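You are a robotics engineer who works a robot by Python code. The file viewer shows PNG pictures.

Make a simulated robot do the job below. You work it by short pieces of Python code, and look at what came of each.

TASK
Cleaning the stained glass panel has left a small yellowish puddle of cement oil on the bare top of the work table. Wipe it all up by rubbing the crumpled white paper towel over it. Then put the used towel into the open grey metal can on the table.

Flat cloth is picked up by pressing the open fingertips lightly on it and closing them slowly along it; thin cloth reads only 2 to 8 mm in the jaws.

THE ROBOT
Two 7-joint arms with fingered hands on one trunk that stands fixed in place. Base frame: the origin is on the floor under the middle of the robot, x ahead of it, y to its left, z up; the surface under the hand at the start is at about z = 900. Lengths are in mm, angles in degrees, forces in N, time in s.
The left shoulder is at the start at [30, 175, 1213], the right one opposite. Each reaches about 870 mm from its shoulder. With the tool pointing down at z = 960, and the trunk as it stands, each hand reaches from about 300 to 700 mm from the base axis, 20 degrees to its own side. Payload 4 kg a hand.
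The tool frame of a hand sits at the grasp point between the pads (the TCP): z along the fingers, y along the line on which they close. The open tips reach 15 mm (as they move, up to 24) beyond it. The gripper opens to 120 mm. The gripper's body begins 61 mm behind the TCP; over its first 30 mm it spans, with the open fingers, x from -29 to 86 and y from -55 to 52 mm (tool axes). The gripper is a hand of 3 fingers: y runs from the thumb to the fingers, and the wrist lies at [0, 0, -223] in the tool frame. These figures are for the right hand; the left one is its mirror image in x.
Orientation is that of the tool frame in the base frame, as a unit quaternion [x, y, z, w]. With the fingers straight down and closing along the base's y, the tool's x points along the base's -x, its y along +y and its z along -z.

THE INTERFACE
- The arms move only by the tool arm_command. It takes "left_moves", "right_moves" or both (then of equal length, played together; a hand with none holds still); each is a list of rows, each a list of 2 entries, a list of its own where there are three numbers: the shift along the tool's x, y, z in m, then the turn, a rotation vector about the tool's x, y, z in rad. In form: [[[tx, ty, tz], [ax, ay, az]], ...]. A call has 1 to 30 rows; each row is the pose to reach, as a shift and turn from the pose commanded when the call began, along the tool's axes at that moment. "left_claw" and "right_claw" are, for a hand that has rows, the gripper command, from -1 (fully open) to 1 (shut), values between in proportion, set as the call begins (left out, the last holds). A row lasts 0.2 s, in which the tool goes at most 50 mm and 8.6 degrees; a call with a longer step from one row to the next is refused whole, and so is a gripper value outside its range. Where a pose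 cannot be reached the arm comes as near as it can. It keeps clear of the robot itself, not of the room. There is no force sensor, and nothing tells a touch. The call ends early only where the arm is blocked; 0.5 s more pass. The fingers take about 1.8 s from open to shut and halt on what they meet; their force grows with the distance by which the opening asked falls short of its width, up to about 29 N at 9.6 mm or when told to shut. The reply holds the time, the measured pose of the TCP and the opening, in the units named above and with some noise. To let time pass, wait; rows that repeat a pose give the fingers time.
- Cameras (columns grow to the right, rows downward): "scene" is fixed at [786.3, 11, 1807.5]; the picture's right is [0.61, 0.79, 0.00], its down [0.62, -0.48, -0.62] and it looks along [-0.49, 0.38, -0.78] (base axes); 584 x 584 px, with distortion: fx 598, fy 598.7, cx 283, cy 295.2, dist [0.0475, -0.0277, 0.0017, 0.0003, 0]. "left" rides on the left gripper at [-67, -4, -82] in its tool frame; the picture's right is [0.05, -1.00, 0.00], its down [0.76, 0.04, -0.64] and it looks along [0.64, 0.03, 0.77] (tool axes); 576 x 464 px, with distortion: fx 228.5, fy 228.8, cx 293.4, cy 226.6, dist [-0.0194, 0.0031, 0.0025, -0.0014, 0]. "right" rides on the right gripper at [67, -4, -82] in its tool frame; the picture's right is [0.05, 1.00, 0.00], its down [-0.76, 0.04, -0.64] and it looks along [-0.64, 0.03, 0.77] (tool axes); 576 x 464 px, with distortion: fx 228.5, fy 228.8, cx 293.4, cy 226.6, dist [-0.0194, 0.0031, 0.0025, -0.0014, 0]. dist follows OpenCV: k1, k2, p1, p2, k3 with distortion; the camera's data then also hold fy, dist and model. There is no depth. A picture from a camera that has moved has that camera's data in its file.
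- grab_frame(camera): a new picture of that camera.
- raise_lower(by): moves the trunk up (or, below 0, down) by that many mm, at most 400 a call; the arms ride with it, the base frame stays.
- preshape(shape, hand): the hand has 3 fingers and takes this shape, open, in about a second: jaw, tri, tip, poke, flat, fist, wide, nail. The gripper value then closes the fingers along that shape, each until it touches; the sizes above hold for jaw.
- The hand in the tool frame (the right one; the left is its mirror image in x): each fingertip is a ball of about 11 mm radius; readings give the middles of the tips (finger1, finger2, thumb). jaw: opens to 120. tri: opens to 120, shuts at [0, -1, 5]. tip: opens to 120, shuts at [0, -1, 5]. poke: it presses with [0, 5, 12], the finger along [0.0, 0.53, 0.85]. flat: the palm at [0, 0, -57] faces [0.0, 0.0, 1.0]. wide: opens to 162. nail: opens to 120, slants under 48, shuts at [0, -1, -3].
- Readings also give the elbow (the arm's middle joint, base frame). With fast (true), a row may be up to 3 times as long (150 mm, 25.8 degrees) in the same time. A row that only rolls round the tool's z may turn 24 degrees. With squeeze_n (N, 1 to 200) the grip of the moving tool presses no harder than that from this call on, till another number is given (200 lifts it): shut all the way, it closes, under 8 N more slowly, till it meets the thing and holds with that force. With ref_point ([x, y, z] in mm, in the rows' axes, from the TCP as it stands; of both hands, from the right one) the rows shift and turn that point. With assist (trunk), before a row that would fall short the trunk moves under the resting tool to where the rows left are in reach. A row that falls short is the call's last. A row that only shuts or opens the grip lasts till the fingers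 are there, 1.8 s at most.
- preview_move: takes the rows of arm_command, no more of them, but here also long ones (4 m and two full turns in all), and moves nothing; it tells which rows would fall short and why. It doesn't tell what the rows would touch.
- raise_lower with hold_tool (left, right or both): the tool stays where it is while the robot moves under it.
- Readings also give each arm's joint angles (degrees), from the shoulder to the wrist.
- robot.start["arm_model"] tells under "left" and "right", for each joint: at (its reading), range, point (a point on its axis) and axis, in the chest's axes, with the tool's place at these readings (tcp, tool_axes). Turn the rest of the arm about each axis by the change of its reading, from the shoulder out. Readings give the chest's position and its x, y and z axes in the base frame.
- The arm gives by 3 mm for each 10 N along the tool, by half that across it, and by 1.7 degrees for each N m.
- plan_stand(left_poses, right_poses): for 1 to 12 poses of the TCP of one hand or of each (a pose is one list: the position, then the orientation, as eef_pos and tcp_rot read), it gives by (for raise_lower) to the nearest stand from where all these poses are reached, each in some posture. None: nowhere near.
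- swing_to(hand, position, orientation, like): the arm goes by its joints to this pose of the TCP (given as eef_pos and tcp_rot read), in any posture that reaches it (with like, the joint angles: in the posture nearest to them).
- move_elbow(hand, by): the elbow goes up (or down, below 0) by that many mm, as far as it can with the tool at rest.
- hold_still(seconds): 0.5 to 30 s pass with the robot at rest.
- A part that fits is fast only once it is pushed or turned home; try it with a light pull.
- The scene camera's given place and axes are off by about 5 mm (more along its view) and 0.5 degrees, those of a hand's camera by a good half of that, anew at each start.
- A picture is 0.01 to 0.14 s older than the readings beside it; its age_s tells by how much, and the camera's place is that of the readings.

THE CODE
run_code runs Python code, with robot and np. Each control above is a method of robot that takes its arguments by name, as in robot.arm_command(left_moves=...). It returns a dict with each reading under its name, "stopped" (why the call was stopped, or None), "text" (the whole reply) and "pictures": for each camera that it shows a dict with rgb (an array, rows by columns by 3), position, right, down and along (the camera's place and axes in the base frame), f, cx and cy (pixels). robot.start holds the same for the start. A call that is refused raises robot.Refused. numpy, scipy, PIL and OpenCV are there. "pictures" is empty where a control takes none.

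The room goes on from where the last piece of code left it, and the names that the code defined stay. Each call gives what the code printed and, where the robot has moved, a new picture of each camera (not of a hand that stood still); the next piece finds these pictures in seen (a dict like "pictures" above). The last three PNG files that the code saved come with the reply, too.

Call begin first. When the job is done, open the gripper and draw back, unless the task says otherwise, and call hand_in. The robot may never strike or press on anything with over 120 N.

Request:
begin()

```text
The code runs in /workdir/runs/start0.
time_s: 0.0
left_eef_pos: [319.7, 410.8, 1259.5]
left_tcp_rot: [0.0, 1.0, 0.001, 0.0]
left_opening: 119.8
left_shape: jaw
left_fingertips: [[-14.5, 71.4, 4.7], [14.9, 70.7, 5.0], [0.3, -71.9, 3.2]]
left_joint angles: [21.5, -4.9, -2.4, 101.7, -19.1, 75.6, 69.6]
left_elbow: [35.5, 292.2, 1523.5]
right_eef_pos: [440.7, 73.1, 1217.0]
right_tcp_rot: [0.001, 1.0, 0.0, 0.0]
right_opening: 120.0
right_shape: jaw
right_fingertips: [[14.9, 69.3, 5.6], [-15.0, 70.2, 5.2], [0.3, -72.0, 3.4]]
right_joint angles: [-24.1, 38.4, 20.2, 81.9, -27.9, 77.5, -38.2]
right_elbow: [237.8, -158.2, 1476.6]
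trunk travel left (down, up): [-275.0, 265.0]
chest position: [-0.2, -1.2, 1214.2]
chest axes: [[1.0, 0.0, -0.0003], [0.0, 1.0, -0.0001], [0.0003, 0.0001, 1.0]]
at 0 s; pictures: scene, right, left
```

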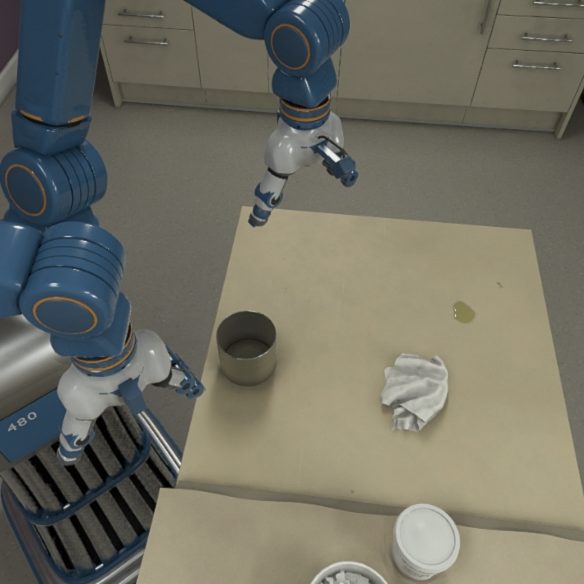

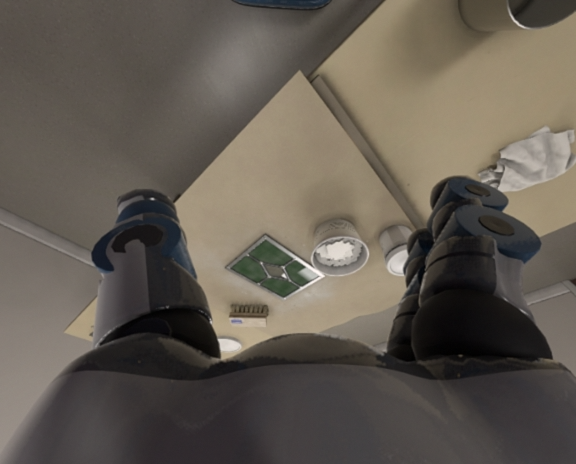

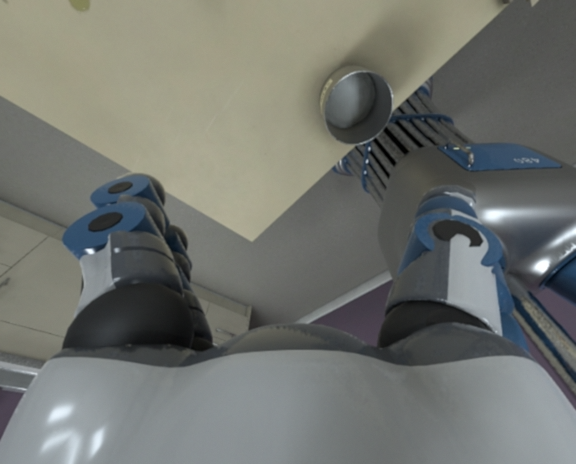

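```python
import numpy as np, cv2
from PIL import Image
from scipy.spatial.transform import Rotation as Rot
print(robot.start.keys())
P=robot.start['pictures']
for k,v in P.items():
    print(k,{a:(b if a!='rgb' else b.shape) for a,b in v.items()})
print(robot.start['arm_model'])
def ray(c,u,v):
    K=np.array([[c['f'],0,c['cx']],[0,c.get('fy',c['f']),c['cy']],[0,0,1.]])
    p=cv2.undistortPoints(np.array([[[u,v]]],float),K,np.array(c['dist'],float))[0,0]
    d=p[0]*np.array(c['right'])+p[1]*np.array(c['down'])+np.array(c['along'])
    return np.array(c['position'],float),d/np.linalg.norm(d)
def onz(c,u,v,z=900):
    o,d=ray(c,u,v); return o+d*(z-o[2])/d[2]
def proj(c,p):
    K=np.array([[c['f'],0,c['cx']],[0,c.get('fy',c['f']),c['cy']],[0,0,1.]])
    q=np.atleast_2d(np.array(p,float))-np.array(c['position'])
    M=np.array([c['right'],c['down'],c['along']])
    q=q@M.T
    return cv2.projectPoints(q,np.zeros(3),np.zeros(3),K,np.array(c['dist'],float))[0][:,0]
def tri(*obs):
    A=np.zeros((3,3));b=np.zeros(3)
    rs=[ray(*o) for o in obs]
    for o,d in rs:
        M=np.eye(3)-np.outer(d,d);A+=M;b+=M@o
    p=np.linalg.solve(A,b)
    return p,[np.linalg.norm(np.cross(p-o,d)) for o,d in rs]
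def crop(c,box,s,name):
    im=Image.fromarray(c['rgb']).crop(box); im=im.resize((im.width*s,im.height*s),Image.BICUBIC); im.save(name)
S=P['scene']
for n,(u,v) in dict(puddle=(463,312),towel=(415,392),canb=(248,368),corner=(243,206),corner2=(531,229),speck=(500,285)).items():
    print(n,onz(S,u,v))
crop(S,(340,240,540,460),4,'a.png')
crop(S,(180,270,320,420),5,'b.png')
```

```text
dict_keys(['stopped', 'text', 'time_s', 'left_eef_pos', 'left_tcp_rot', 'left_opening', 'left_shape', 'left_fingertips', 'left_joint angles', 'left_elbow', 'right_eef_pos', 'right_tcp_rot', 'right_opening', 'right_shape', 'right_fingertips', 'right_joint angles', 'right_elbow', 'trunk travel left (down, up)', 'chest position', 'chest axes', 'pictures', 'arm_model'])
scene {'position': array([ 786.3,   11. , 1807.5]), 'right': array([0.6107, 0.7918, 0.    ]), 'down': array([ 0.6184, -0.477 , -0.6246]), 'along': array([-0.4945,  0.3814, -0.781 ]), 'f': 598.0, 'cx': 283.0, 'cy': 295.2, 'fy': 598.7, 'dist': array([ 0.0475, -0.0277,  0.0017,  0.0003,  0.    ]), 'model': 'radial', 'age_s': 0.094, 'rgb': (584, 584, 3)}
right {'position': array([ 374.3,   69.8, 1298.9]), 'right': array([-5.350e-02,  9.985e-01,  2.000e-04]), 'down': array([0.7647, 0.0409, 0.6431]), 'along': array([ 0.6421,  0.0346, -0.7658]), 'f': 228.5, 'cx': 293.4, 'cy': 226.6, 'fy': 228.8, 'dist': array([-0.0194,  0.0031,  0.0025, -0.0014,  0.    ]), 'model': 'radial', 'age_s': 0.041, 'rgb': (464, 576, 3)}
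left {'position': array([ 386.2,  407.4, 1341.2]), 'right': array([-0.0535, -0.9985,  0.0015]), 'down': array([-0.7638,  0.0418,  0.6442]), 'along': array([-0.6433,  0.0332, -0.7649]), 'f': 228.5, 'cx': 293.4, 'cy': 226.6, 'fy': 228.8, 'dist': array([-0.0194,  0.0031,  0.0025, -0.0014,  0.    ]), 'model': 'radial', 'age_s': 0.03, 'rgb': (464, 576, 3)}
{'left': {'at': [21.52, -4.94, -2.38, 101.73, -19.1, 75.59, 69.64], 'range': [[-129.0, 129.0], [-84.0, 118.0], [-147.0, 147.0], [2.0, 147.0], [-164.0, 164.0], [-115.0, 115.0], [-172.0, 172.0]], 'point': [[29.7, 120.1, -150.1], [29.6, 174.9, 0.2], [21.6, 206.1, 94.7], [35.7, 293.4, 313.2], [128.8, 340.6, 321.7], [318.5, 410.9, 269.8], [318.5, 410.9, 199.8]], 'axis': [[-0.0003, 0.3428, 0.9394], [-0.3667, 0.8739, -0.3191], [0.0804, -0.3119, -0.9467], [-0.4049, 0.8577, -0.3169], [-0.9081, -0.3369, 0.2486], [-0.3478, 0.9376, -0.0001], [-0.0003, -0.0001, 1.0]], 'slides': [False, False, False, False, False, False, False], 'tcp': [318.6, 410.9, 47.2], 'tool_axes': [[-1.0, 0.0, -0.0003], [0.0, 1.0, 0.0001], [0.0003, 0.0001, -1.0]]}, 'right': {'at': [-24.13, 38.39, 20.23, 81.92, -27.93, 77.47, -38.25], 'range': [[-129.0, 129.0], [-84.0, 118.0], [-147.0, 147.0], [2.0, 147.0], [-164.0, 164.0], [-115.0, 115.0], [-172.0, 172.0]], 'point': [[29.7, -120.2, -150.1], [29.6, -175.1, 0.2], [86.2, -178.1, 82.4], [237.3, -157.2, 262.2], [314.2, -86.8, 271.9], [440.4, 73.4, 226.6], [440.4, 73.4, 156.6]], 'axis': [[0.0003, 0.343, -0.9394], [-0.4088, 0.8573, 0.3129], [0.5666, -0.0304, 0.8235], [-0.6311, 0.6266, 0.4573], [0.6043, 0.7667, -0.2168], [-0.7854, 0.619, 0.0001], [0.0001, 0.0002, -1.0]], 'slides': [False, False, False, False, False, False, False], 'tcp': [440.4, 73.4, 4.0], 'tool_axes': [[-1.0, 0.0, -0.0001], [0.0, 1.0, 0.0002], [0.0001, 0.0002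, -1.0]]}}
puddle [451.75765403 699.19625938 900.        ]
towel [517.85947751 503.82236562 900.        ]
canb [304.27084491 304.58425238 900.        ]
corner [-41.32493631 537.98337266 900.        ]
corner2 [389.7668707  979.00288259 900.        ]
speck [450.74120102 806.47736697 900.        ]
at 0 s; pictures: a.png, b.png
```

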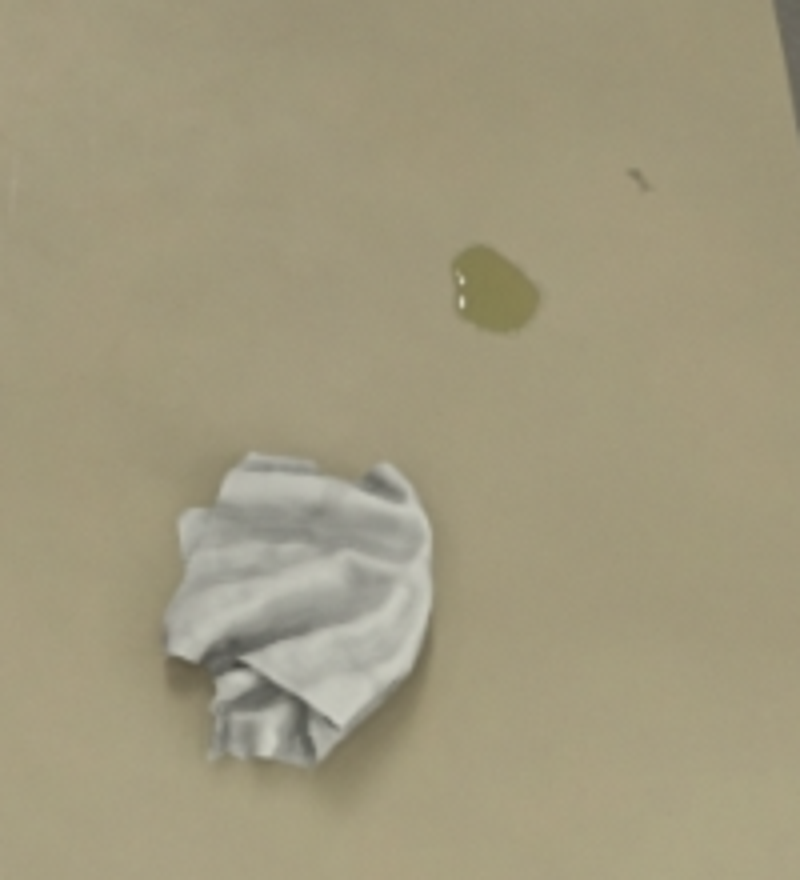

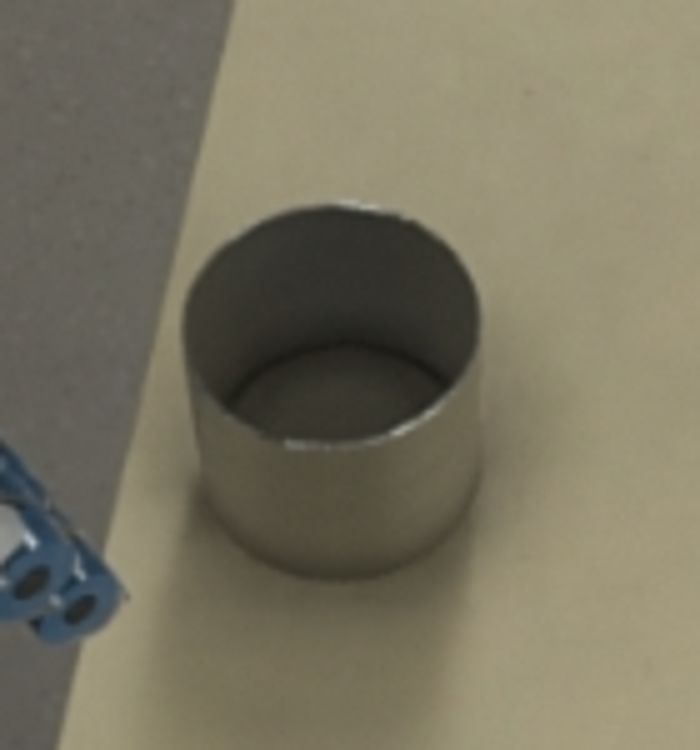

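```python
L=P['left'];Rr=P['right']
print(tri((S,243,206),(L,253,241)))
print('puddle',tri((S,463,312),(L,79,2)), onz(L,79,2))
print('rim',tri((S,246.5,334.5),(L,357,105)))
print('corner',tri((S,160,488),(Rr,301,70)))
for z in (980,1000,1020):
    print(z,[onz(S,u,v,z).round() for u,v in [(217,335),(276,334),(246,311),(246,359)]])
    print(z,[onz(L,u,v,z).round() for u,v in [(321,105),(393,105),(357,66),(357,144)]])
crop(L,(290,30,430,170),5,'a.png')
crop(Rr,(440,0,576,220),4,'b.png')
```

```text
(array([-41.71676137, 539.95601925, 892.92964419]), [np.float64(4.488550573920016), np.float64(4.488550573920049)])
puddle (array([445.31650982, 713.56689409, 882.70338909]), [np.float64(1.0104676924483196), np.float64(1.0104676924482936)]) [443.29696683 703.17521373 900.        ]
rim (array([300.44722819, 316.30945317, 983.17239332]), [np.float64(6.797463947956951), np.float64(6.79746394795686)])
corner (array([407.57409327,  76.8680059 , 926.18433121]), [np.float64(5.398660253816268), np.float64(5.398660253816246)])
980 [array([262., 275., 980.]), array([321., 355., 980.]), array([251., 343., 980.]), array([331., 286., 980.])]
980 [array([308., 371., 980.]), array([303., 267., 980.]), array([353., 325., 980.]), array([249., 313., 980.])]
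1000 [array([ 275.,  269., 1000.]), array([ 333.,  346., 1000.]), array([ 264.,  335., 1000.]), array([ 342.,  279., 1000.])]
1000 [array([ 313.,  373., 1000.]), array([ 308.,  275., 1000.]), array([ 355.,  329., 1000.]), array([ 256.,  318., 1000.])]
1020 [array([ 288.,  262., 1020.]), array([ 344.,  338., 1020.]), array([ 277.,  327., 1020.]), array([ 353.,  273., 1020.])]
1020 [array([ 317.,  375., 1020.]), array([ 313.,  283., 1020.]), array([ 357.,  334., 1020.]), array([ 264.,  323., 1020.])]
at 0 s; pictures: a.png, b.png
```

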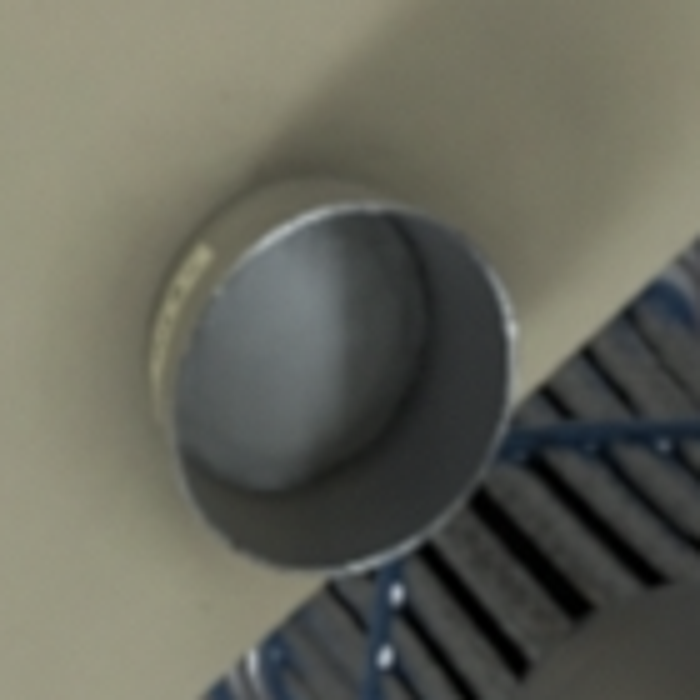

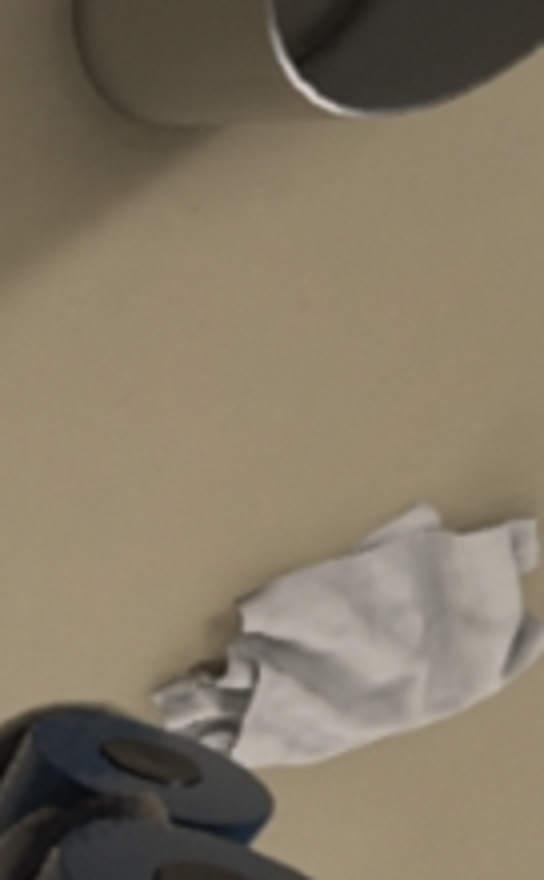

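```python
R0=Rot.from_quat([0,1,0,0])
def ori(yaw,tilt=0,roll=0):
    # fingers lean outward (toward azimuth yaw) by tilt; roll about the tool's z
    return Rot.from_euler('z',yaw,degrees=True)*Rot.from_euler('y',-tilt,degrees=True)*R0*Rot.from_euler('z',roll,degrees=True)
print(ori(45,30).as_matrix().round(2))
cmd={h:[np.array(robot.start[h+'_eef_pos'],float),Rot.from_quat(robot.start[h+'_tcp_rot'])] for h in('left','right')}
last=robot.start
def rows_for(h,wps,step=30,astep=6):
    p0,r0=cmd[h]; rows=[]; pc,rc=p0,r0
    for p,r in wps:
        p=np.array(p,float); r=rc if r is None else r
        rv=(rc.inv()*r).as_rotvec()
        n=int(max(1,np.ceil(np.linalg.norm(p-pc)/step),np.ceil(np.degrees(np.linalg.norm(rv))/astep)))
        for i in range(1,n+1):
            pi=pc+(p-pc)*i/n; ri=rc*Rot.from_rotvec(rv*i/n)
            rows.append((pi,ri))
        pc,rc=p,r
    return rows
def rel(h,rows):
    p0,r0=cmd[h]
    return [[(r0.inv().apply(p-p0)/1000).tolist(),(r0.inv()*r).as_rotvec().tolist()] for p,r in rows]
def rep(h,r):
    e=np.array(r[h+'_eef_pos'])-cmd[h][0]
    ae=np.degrees((cmd[h][1].inv()*Rot.from_quat(r[h+'_tcp_rot'])).as_rotvec())
    print('t',r['time_s'],'pos',r[h+'_eef_pos'],'err',e.round(1),'aerr',ae.round(1),'open',r[h+'_opening'],'stop',r['stopped'],'chest',r['chest position'][2])
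def go(h,wps,step=30,astep=6,claw=None,quiet=False,**kw):
    global last
    rows=rows_for(h,wps,step,astep)
    for i in range(0,len(rows),30):
        ch=rows[i:i+30]
        a={h+'_moves':rel(h,ch)}
        if claw is not None: a[h+'_claw']=claw
        last=robot.arm_command(**a,**kw)
        cmd[h]=[ch[-1][0],ch[-1][1]]
        if not quiet: rep(h,last)
        if last['stopped']:
            print(last['text']); break
    return last
def sync(h,r=None):
    r=r or last
    cmd[h]=[np.array(r[h+'_eef_pos'],float),Rot.from_quat(r[h+'_tcp_rot'])]
def pose(p,r): return list(map(float,p))+r.as_quat().tolist()
for t in (0,15,20,25,30,35,40):
    try:
        print(t, robot.plan_stand(left_poses=[pose([450,700,915],ori(50,t)),pose([475,735,915],ori(50,t))])['text'])
    except Exception as e: print(t,e)
print(robot.preview_move(left_moves=rel('left',rows_for('left',[([470,560,1120],ori(45,30))])))['text'])
```

```text
[[-0.61 -0.71  0.35]
 [-0.61  0.71  0.35]
 [-0.5   0.   -0.87]]
0 by: None
15 by: None
20 by: None
25 by: None
30 by: -100.0
35 by: -100.0
40 by: -100.0
every row is in reach
left fingertips at the last pose, as now bent (base frame): [[430.0, 621.0, 1123.0], [412.0, 603.0, 1109.0], [521.0, 510.0, 1118.0]]
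at 0 s; pictures: scene
```

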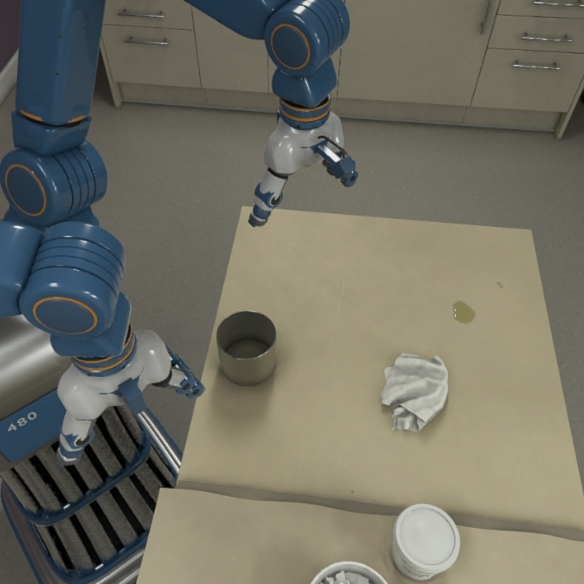

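```python
r=go('left',[([490,560,1120],ori(45,30))])
print(r['left_joint angles'],r['left_elbow'])
```

```text
t 2.5 pos [487.6, 559.7, 1120.0] err [-2.4 -0.3  0. ] aerr [ 0.1 -0.  -0.2] open 119.8 stop None chest 1212.8
[21.1, 23.5, -16.9, 91.8, -28.5, 26.2, 118.4] [180.0, 339.6, 1464.2]
at 2 s; pictures: scene, left
```

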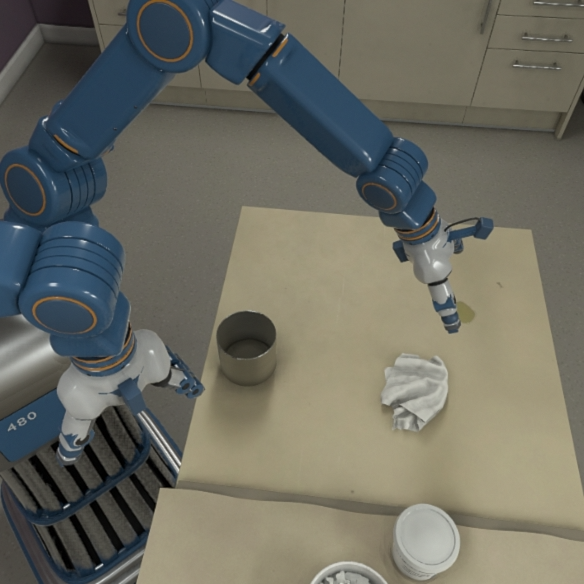

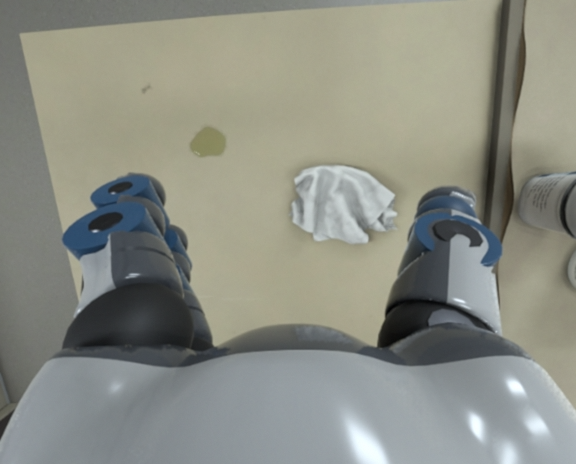

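```python
L1=seen['left'];S1=seen['scene']
crop(L1,(270,140,420,260),6,'a.png')
print('puddle',tri((S,463.5,312),(L1,208.5,142)), onz(L1,208.5,142))
print('speck',tri((S,499.8,285),(L1,146,89)), onz(L1,146,89))
print('corner',tri((S,531,229),(L1,20,34)), onz(L1,20,34))
print([onz(L1,u,v).round() for u,v in[(291,205),(398,215),(340,165),(340,243)]])
r=go('left',[([470,580,1020],ori(45,30))])
L2=seen['left'] if not r['pictures'] else r['pictures']['left']
```

```text
puddle (array([460.15426011, 694.25602998, 911.55125219]), [np.float64(4.6548698739114736), np.float64(4.654869873911656)]) [462.44986144 701.81884516 900.        ]
speck (array([462.1640028 , 783.26758024, 929.61517057]), [np.float64(2.593073476478037), np.float64(2.593073476478175)]) [459.21604255 807.85391476 900.        ]
corner (array([411.13343428, 931.35730202, 939.98062109]), [np.float64(4.350293290493774), np.float64(4.3502932904935285)]) [402.28661213 975.85763204 900.        ]
[array([475., 560., 900.]), array([567., 439., 900.]), array([561., 548., 900.]), array([482., 471., 900.])]
t 3.7 pos [470.7, 579.3, 1015.9] err [ 0.7 -0.7 -4.1] aerr [ 0.2  0.2 -0.1] open 119.8 stop None chest 1212.0
at 4 s; pictures: scene, left, a.png
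```

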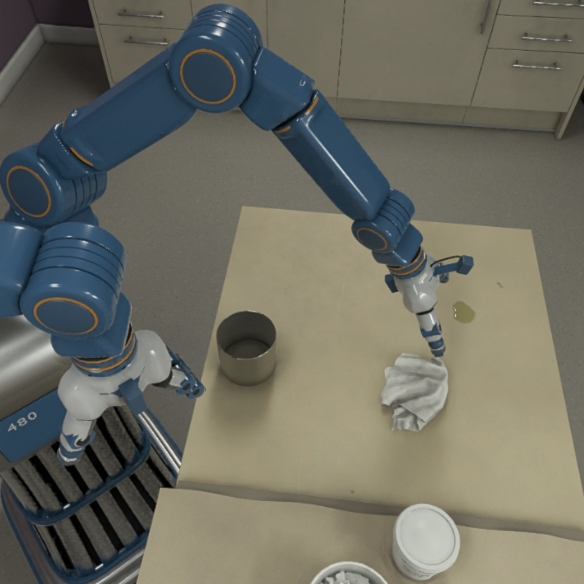

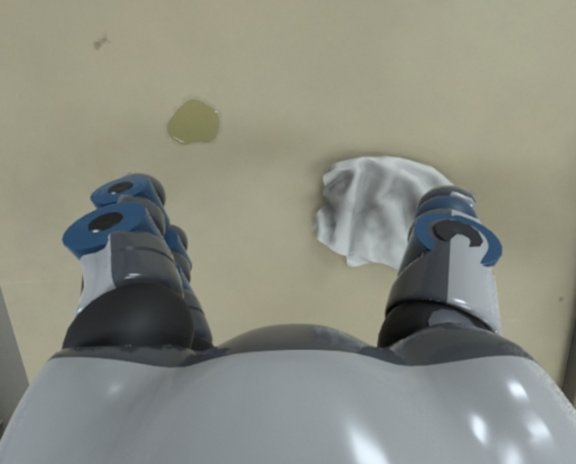

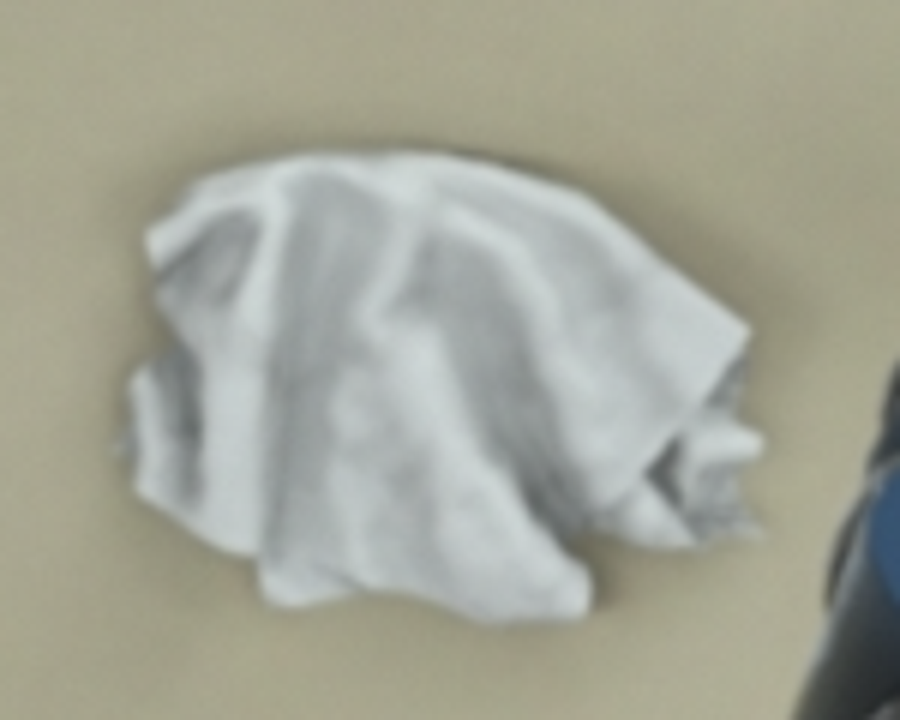

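```python
L2=seen['left']
print('puddle',tri((L2,194,122.5),(L1,208.5,142)), onz(L2,194,122.5))
print('speck',tri((L2,100,42),(L1,146,89)), onz(L2,100,42))
r=go('left',[([545,510,1030],ori(45,30))])
robot.hold_still(seconds=0.5)
g=robot.grab_frame(camera='left');L3=g['pictures']['left']
crop(L3,(180,110,400,290),4,'a.png')
crop(L2,(280,120,500,300),4,'b.png')
```

```text
puddle (array([458.50798669, 715.05548084, 867.34020599]), [np.float64(0.08785529008027453), np.float64(0.0878552900800892)]) [461.97084351 698.66057208 900.        ]
speck (array([457.85635179, 816.35369877, 888.3567661 ]), [np.float64(0.1917115585438021), np.float64(0.19171155854382702)]) [459.38836108 804.86941745 900.        ]
t 4.9 pos [545.1, 509.9, 1028.8] err [ 0.1 -0.1 -1.2] aerr [-0.   0.2 -0.3] open 119.8 stop None chest 1212.2
at 5 s; pictures: scene, left, a.png, b.png
```

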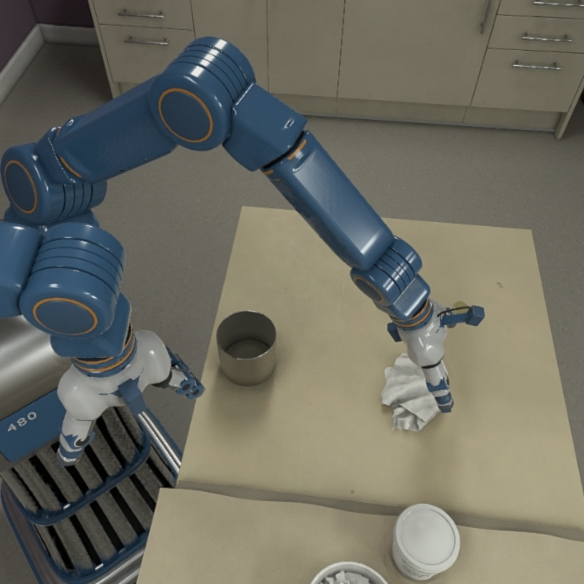

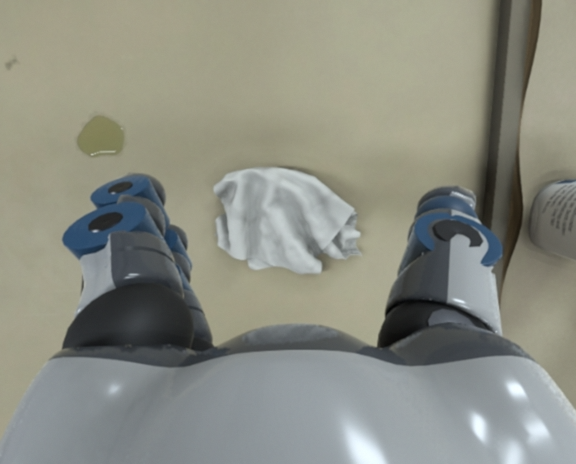

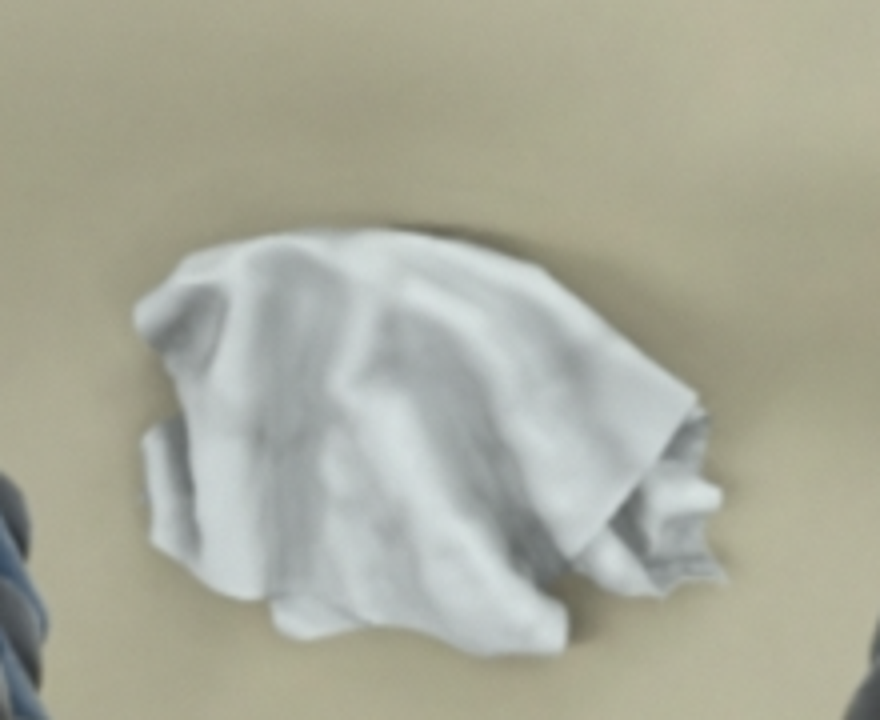

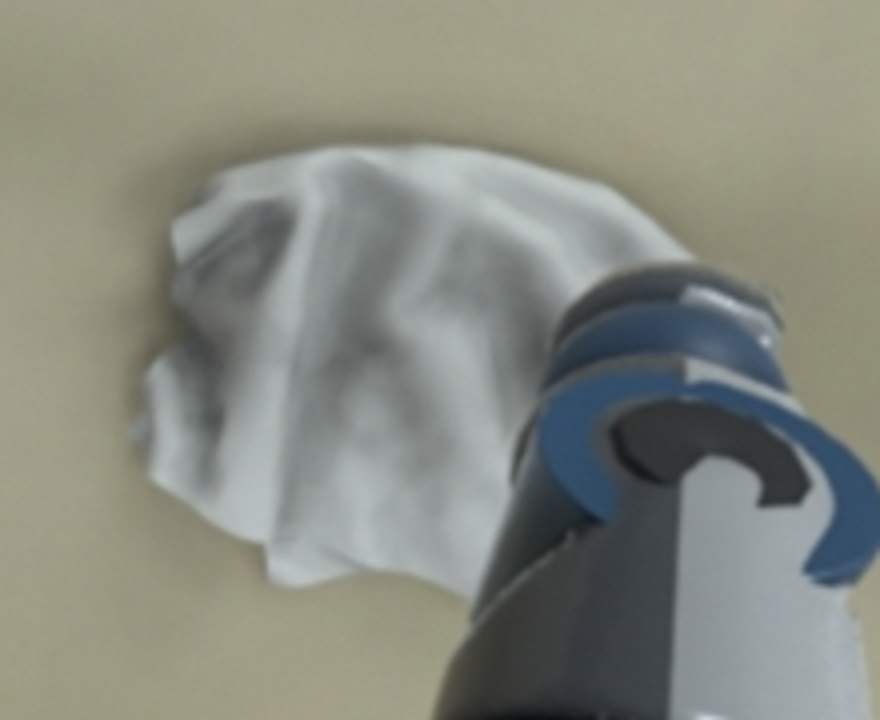

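```python
print('puddle',tri((L2,194,122.5),(L3,101,136.5)), onz(L3,101,136.5))
print('speck',tri((L2,100,42),(L3,11,63)), onz(L3,11,63))
a=lambda x,y:(L3,180+x/4-.4,110+y/4-.4); b=lambda x,y:(L2,280+x/4-.4,120+y/4-.4)
for n,p,q in [('c1',(137,318),(174,232)),('ridge',(340,385),(392,312)),('top',(280,245),(335,155)),('c2',(145,438),(148,372)),('c3',(153,540),(152,478)),('c4',(275,628),(272,580)),('far',(540,265),(608,185)),('mid',(410,290),(462,195))]:
    print(n,tri(a(*p),b(*q)))
print([onz(L3,u,v,912).round() for u,v in[(214,189),(217,245),(250,268),(321,273),(361,255),(355,211),(315,176),(270,167),(225,174)]])
print([onz(L2,u,v,898).round() for u,v in[(167,127),(221,120),(194,99),(194,145)]])
```

```text
puddle (array([462.254414  , 697.88916487, 901.82158957]), [np.float64(0.16169198781496236), np.float64(0.1616919878152446)]) [461.57142247 699.44783059 900.        ]
speck (array([459.65430938, 802.25120942, 902.5780289 ]), [np.float64(0.0709728211326189), np.float64(0.07097282113284874)]) [458.52286463 805.31920619 900.        ]
c1 (array([503.33171695, 577.02899478, 920.32954766]), [np.float64(0.30829780813634466), np.float64(0.30829780813606483)])
ridge (array([523.17940093, 531.43709564, 921.68519558]), [np.float64(0.4982682561334171), np.float64(0.4982682561335289)])
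top (array([538.02381103, 563.04855037, 920.09110039]), [np.float64(0.1234785344840566), np.float64(0.12347853448422855)])
c2 (array([477.76754034, 559.44289459, 907.99382807]), [np.float64(0.6013411991307426), np.float64(0.601341199130594)])
c3 (array([459.88332709, 541.45668685, 909.87169466]), [np.float64(0.19490795925313456), np.float64(0.19490795925326304)])
c4 (array([461.57901023, 502.80383935, 907.62260962]), [np.float64(1.1379861808941676), np.float64(1.13798618089423)])
far (array([574.20796277, 515.87651477, 918.1373543 ]), [np.float64(0.6093578201187063), np.float64(0.6093578201188218)])
mid (array([551.02822881, 535.53031   , 916.12521487]), [np.float64(1.183098053903819), np.float64(1.183098053903759)])
[array([501., 579., 912.]), array([460., 542., 912.]), array([464., 502., 912.]), array([510., 445., 912.]), array([550., 429., 912.]), array([577., 465., 912.]), array([575., 516., 912.]), array([553., 553., 912.]), array([519., 580., 912.])]
[array([442., 716., 898.]), array([480., 682., 898.]), array([478., 712., 898.]), array([446., 687., 898.])]
at 5 s; pictures: none, as the robot has not moved
```

```python
r=go('left',[([520,510,1120],ori(36,15))])
last=robot.raise_lower(by=-90); print(last['text']); sync('left'); sync('right')
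print(robot.preview_move(left_moves=rel('left',rows_for('left',[([520,510,980],ori(36,0)),([520,510,920],ori(36,0))])))['text'])
```

```text
t 6.6 pos [518.9, 511.1, 1120.9] err [-1.1  1.1  0.9] aerr [-0.1  0.1  0.1] open 119.8 stop None chest 1212.2
time_s: 8.2
left_eef_pos: [519.3, 512.4, 1031.0]
left_tcp_rot: [-0.306, 0.943, 0.041, 0.124]
left_opening: 119.8
left_shape: jaw
left_fingertips: [[-14.5, 71.4, 4.7], [14.9, 70.7, 5.0], [0.3, -71.9, 3.2]]
left_joint angles: [24.5, 30.4, -6.5, 75.7, -19.6, 50.1, 103.9]
left_elbow: [209.2, 347.1, 1346.7]
right_eef_pos: [441.0, 72.8, 1126.1]
right_tcp_rot: [0.001, 1.0, 0.0, 0.0]
right_opening: 120.0
right_shape: jaw
right_fingertips: [[14.9, 69.3, 5.6], [-15.0, 70.2, 5.2], [0.3, -72.0, 3.4]]
right_joint angles: [-24.1, 38.4, 20.4, 81.9, -28.0, 77.6, -38.2]
right_elbow: [236.7, -157.0, 1386.8]
trunk travel left (down, up): [-185.0, 355.0]
chest position: [2.0, -0.9, 1123.5]
chest axes: [[1.0, 0.0, -0.0003], [0.0, 1.0, 0.0], [0.0003, 0.0, 1.0]]
every row is in reach
left fingertips at the last pose, as now bent (base frame): [[490.0, 576.0, 914.0], [466.0, 558.0, 914.0], [562.0, 451.0, 917.0]]
at 8 s; pictures: scene, right, left
```

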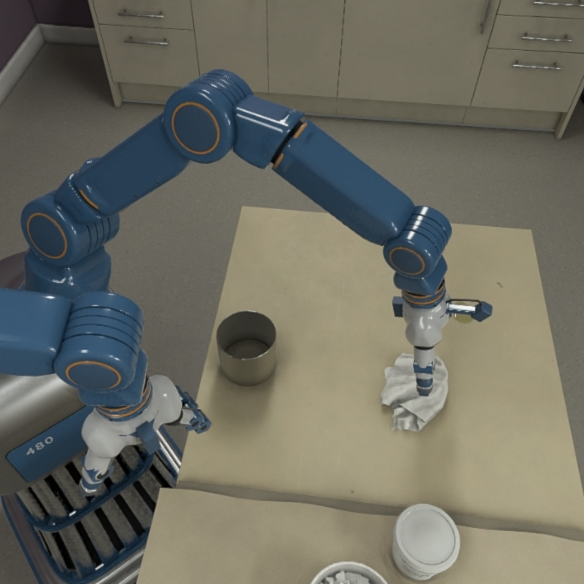

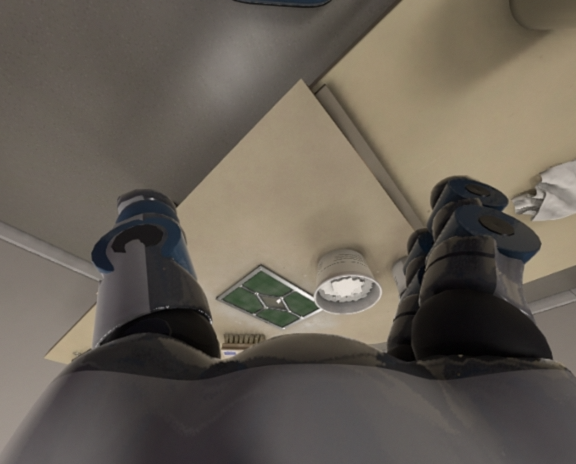

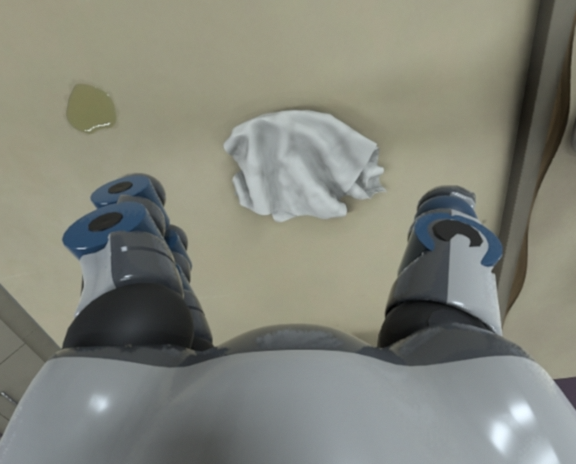

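```python
r=go('left',[([521,513,985],ori(36,0))])
for c in (0.9,0.6,0.3,0.0,-0.2):
    r=go('left',[(cmd['left'][0],None)]*3,claw=c); print(c,r['left_opening'],r['left_fingertips'])
```

```text
t 9.3 pos [521.9, 514.6, 983.9] err [ 0.9  1.6 -1.1] aerr [ 0.1  0.  -0.1] open 119.8 stop None chest 1123.4
t 12.8 pos [521.9, 514.6, 983.7] err [ 0.9  1.6 -1.3] aerr [ 0.1 -0.1 -0.1] open 6.7 stop None chest 1123.4
0.9 6.7 [[-15.1, 11.1, 4.0], [14.8, 11.4, 4.4], [0.5, -13.7, 1.1]]
t 14.0 pos [521.9, 514.6, 983.7] err [ 0.9  1.6 -1.3] aerr [ 0.1 -0.1 -0.1] open 25.0 stop None chest 1123.4
0.6 25.0 [[-15.2, 23.0, 5.0], [15.2, 22.9, 4.7], [0.1, -23.7, 3.4]]
t 15.2 pos [521.9, 514.6, 983.7] err [ 0.9  1.6 -1.3] aerr [ 0.1 -0.1 -0.1] open 42.5 stop None chest 1123.4
0.3 42.5 [[-15.1, 31.3, 4.5], [15.6, 31.0, 4.8], [-0.1, -33.1, 4.0]]
t 16.4 pos [521.9, 514.6, 983.7] err [ 0.9  1.6 -1.3] aerr [ 0.1 -0.1 -0.1] open 59.6 stop None chest 1123.4
0.0 59.6 [[-15.0, 39.8, 4.4], [14.2, 39.9, 4.9], [-0.8, -40.9, 3.4]]
t 17.6 pos [521.9, 514.6, 983.7] err [ 0.9  1.6 -1.3] aerr [ 0.1 -0.1 -0.1] open 71.4 stop None chest 1123.4
-0.2 71.4 [[-14.8, 46.1, 4.9], [15.0, 45.4, 5.2], [-0.1, -47.8, 2.9]]
at 18 s; pictures: scene, left
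```

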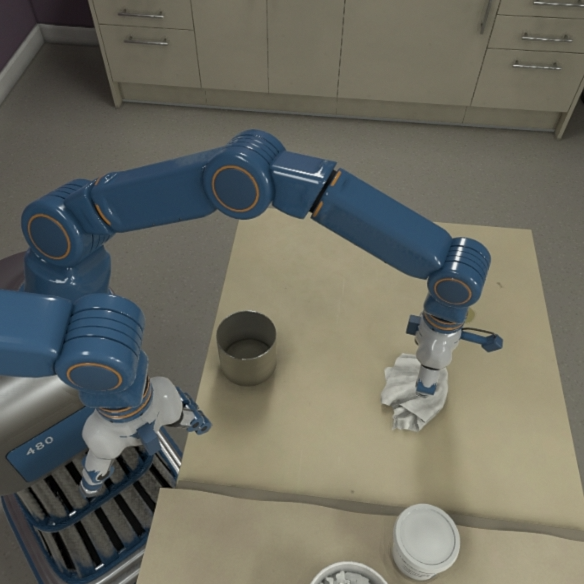

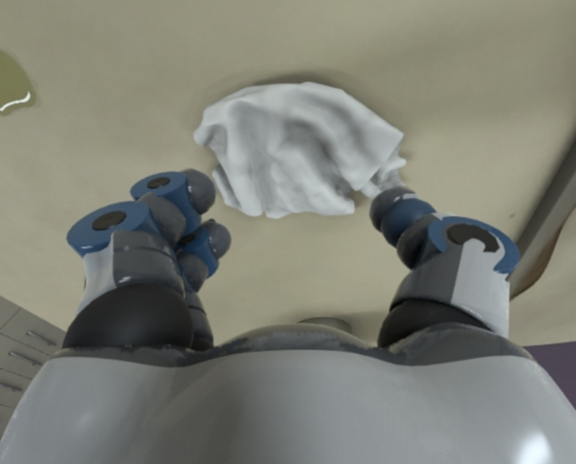

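```python
r=go('left',[([521,511,945],ori(36,0))],step=15,claw=0.0)
for z in (932,926,922):
    r=go('left',[([521,511,z],None)],step=5); print(r['left_fingertips'])
```

```text
t 18.7 pos [523.6, 511.4, 943.7] err [ 2.6  0.4 -1.3] aerr [ 0.3 -0.  -0.1] open 57.9 stop None chest 1123.4
t 19.8 pos [521.3, 510.0, 932.7] err [ 0.3 -1.   0.7] aerr [ 0.1 -0.1 -0.1] open 60.4 stop None chest 1123.4
[[-14.6, 40.2, 4.1], [14.5, 39.9, 3.9], [0.3, -41.5, 2.6]]
t 20.7 pos [522.0, 510.2, 925.2] err [ 1.  -0.8 -0.8] aerr [ 0.3 -0.  -0.1] open 60.4 stop None chest 1123.4
[[-14.6, 40.2, 4.1], [14.5, 39.9, 3.9], [0.3, -41.5, 2.6]]
t 21.1 pos [520.4, 510.3, 921.2] err [-0.6 -0.7 -0.8] aerr [ 0.3 -0.  -0.1] open 60.4 stop None chest 1123.4
[[-14.6, 40.2, 4.1], [14.5, 39.9, 3.9], [0.3, -41.5, 2.6]]
at 21 s; pictures: scene, left
```

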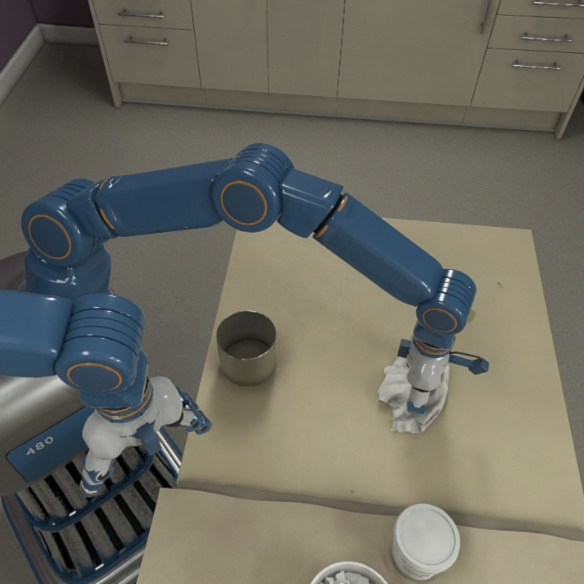

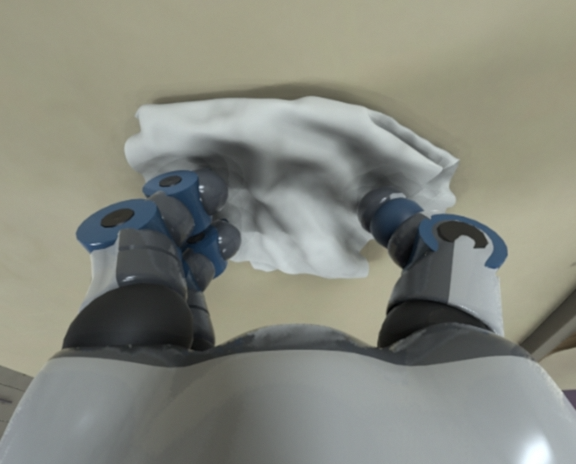

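```python
r=go('left',[([521,511,919],None)]*2,step=5); print(r['left_fingertips'])
for c in (0.25,0.5,0.75):
    r=go('left',[(cmd['left'][0],None)]*2,claw=c); print(c,r['left_fingertips'])
```

```text
t 21.7 pos [520.6, 508.8, 917.0] err [-0.4 -2.2 -2. ] aerr [ 0.3 -0.  -0.1] open 60.4 stop None chest 1123.4
[[-14.6, 40.2, 4.1], [14.5, 39.9, 3.9], [0.3, -41.5, 2.6]]
t 22.6 pos [520.7, 509.0, 917.0] err [-0.3 -2.  -2. ] aerr [ 0.1 -0.1 -0.1] open 41.7 stop None chest 1123.4
0.25 [[-14.6, 28.5, 2.8], [15.0, 27.7, 3.1], [-0.4, -26.6, 0.9]]
t 23.9 pos [520.7, 508.9, 917.0] err [-0.3 -2.1 -2. ] aerr [ 0.1 -0.1 -0.1] open 28.0 stop None chest 1123.4
0.5 [[-16.0, 22.8, 4.0], [15.2, 22.7, 3.5], [0.2, -22.9, 2.0]]
t 25.3 pos [520.7, 509.0, 917.0] err [-0.3 -2.  -2. ] aerr [ 0.1 -0.1 -0.1] open 15.0 stop None chest 1123.4
0.75 [[-15.1, 9.6, 0.5], [14.7, 9.0, -0.3], [-0.2, -8.5, -3.9]]
at 26 s; pictures: scene, left
```

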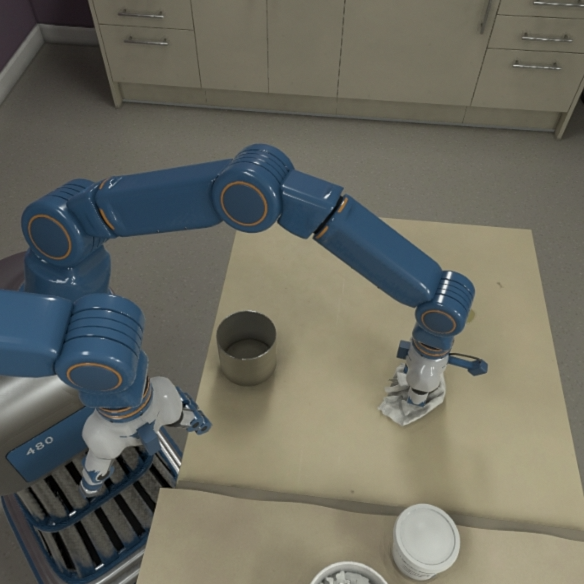

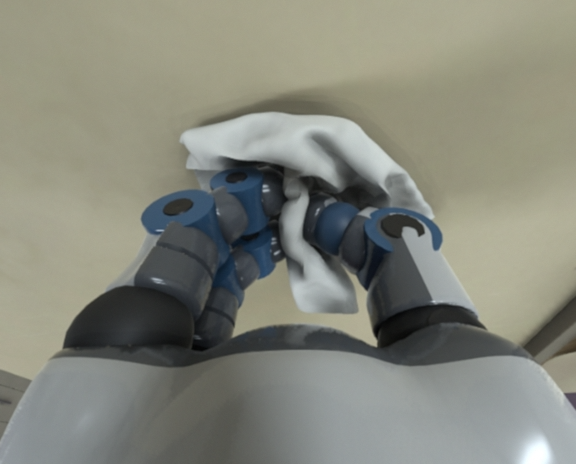

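```python
r=go('left',[(cmd['left'][0],None)]*4,claw=1.0); print(r['left_fingertips'])
r=go('left',[([521,511,945],None)],step=7); print(r['left_fingertips'])
r=go('left',[([521,511,1010],None)],step=15); print(r['left_fingertips'])
g=robot.grab_frame(camera='scene')['pictures']['scene']; crop(g,(340,280,540,460),4,'a.png')
```

```text
t 27.3 pos [520.7, 508.9, 917.0] err [-0.3 -2.1 -2. ] aerr [ 0.1 -0.1 -0.1] open 8.9 stop None chest 1123.4
[[-14.8, 7.7, 1.2], [16.0, 8.2, 0.8], [-0.2, -7.6, -2.3]]
t 28.6 pos [521.2, 510.5, 943.9] err [ 0.2 -0.5 -1.1] aerr [ 0.1 -0.1 -0.1] open 8.8 stop None chest 1123.4
[[-14.8, 7.7, 1.2], [16.0, 8.2, 0.8], [-0.2, -7.6, -2.3]]
t 30.1 pos [520.6, 511.4, 1008.0] err [-0.4  0.4 -2. ] aerr [ 0.1 -0.1 -0.1] open 8.8 stop None chest 1123.4
[[-14.8, 7.7, 1.2], [16.0, 8.2, 0.8], [-0.2, -7.6, -2.3]]
at 30 s; pictures: scene, left, a.png
```

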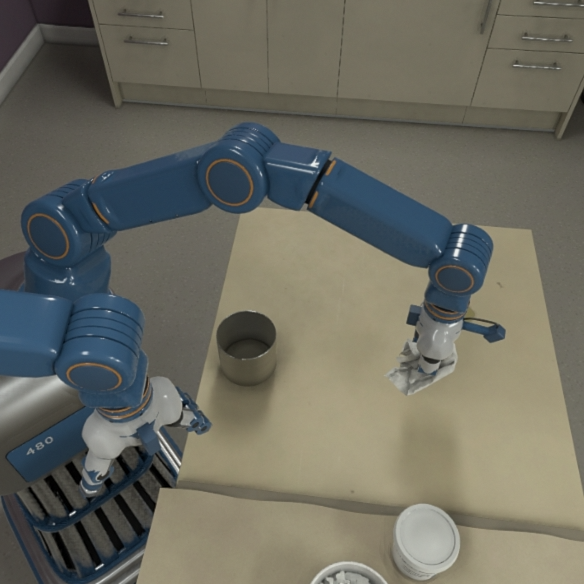

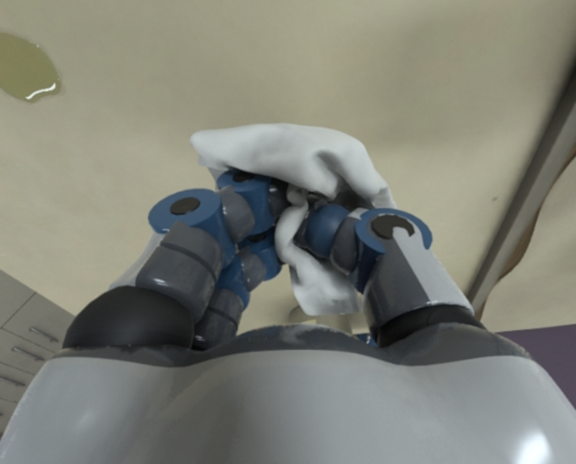

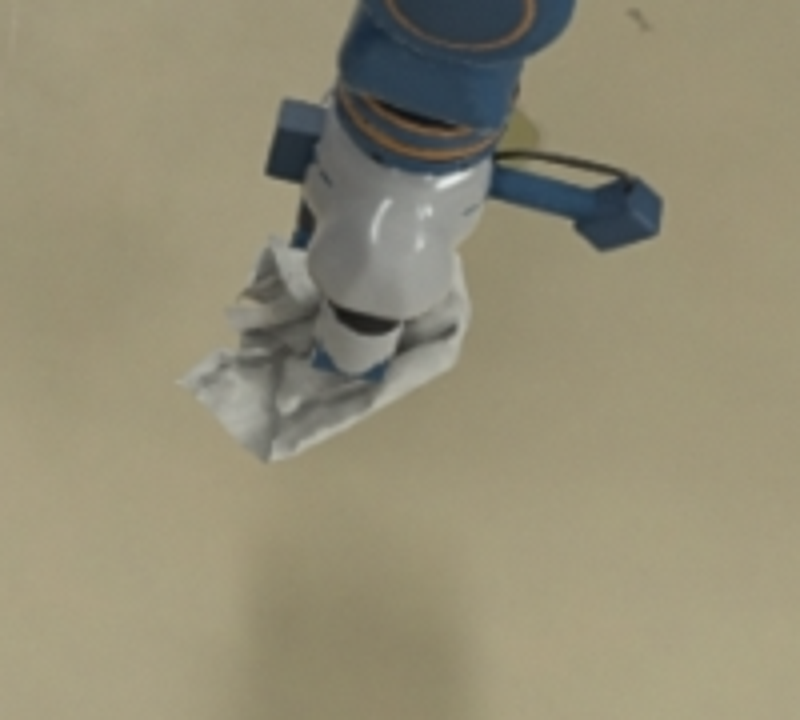

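```python
PU=np.array([460,699.])
yaw=50.6
er=np.array([np.cos(np.radians(yaw)),np.sin(np.radians(yaw))]); et=np.array([-er[1],er[0]])
def W(a,b,z): return np.r_[PU+a*er+b*et,z]
for t in (16,20,24,28,32):
    for a in (0,20,40):
        tx=robot.preview_move(left_moves=rel('left',[(W(-40,0,990),ori(yaw,t)),(W(a,0,925),ori(yaw,t))]))['text']
        print(t,a,tx.split('\n')[0][:200])
```

```text
16 0 every row is in reach
16 20 every row is in reach
16 40 left hand would fall short: row 2 (row 2: the arm is stretched; short by 16.0 mm and 0.0 degrees; no clear posture reaches the last pose from here; it does with the tool turned by [29.0, 2.0, 6.0] deg
20 0 every row is in reach
20 20 every row is in reach
20 40 every row is in reach
24 0 every row is in reach
24 20 every row is in reach
24 40 every row is in reach
28 0 every row is in reach
28 20 every row is in reach
28 40 every row is in reach
32 0 every row is in reach
32 20 every row is in reach
32 40 every row is in reach
at 30 s; pictures: scene
```

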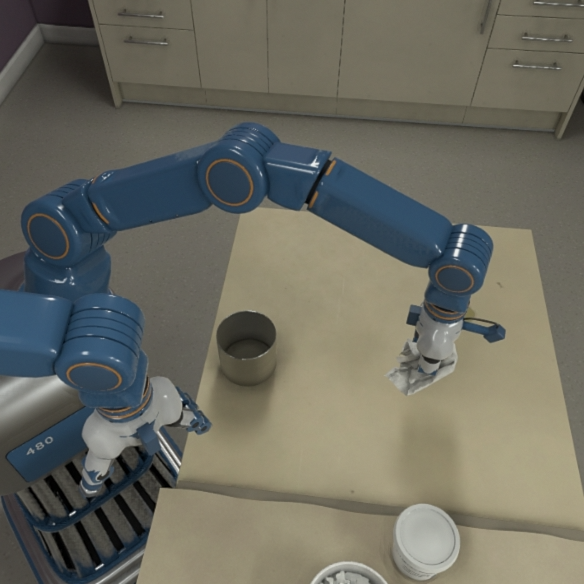

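```python
RW=ori(yaw,23)
r=go('left',[(W(-50,-60,1010),RW)],step=25,astep=5)
L4=r['pictures']['left']
r=go('left',[(W(10,0,975),RW)],step=20)
print(r['left_joint angles'],r['left_elbow'])
g=robot.grab_frame(camera='scene')['pictures']['scene']; crop(g,(360,200,560,380),4,'a.png')
Image.fromarray(L4['rgb']).save('b.png')
```

```text
t 31.7 pos [475.0, 622.2, 1009.5] err [ 0.4 -0.1 -0.5] aerr [ 0.3  0.2 -0.2] open 8.5 stop None chest 1122.0
Traceback (most recent call last):
  File "code14", line 4, in <module>
    L4=r['pictures']['left']
       ~~~~~~~~~~~~~^^^^^^^^
KeyError: 'left'
at 32 s; pictures: scene, left
```

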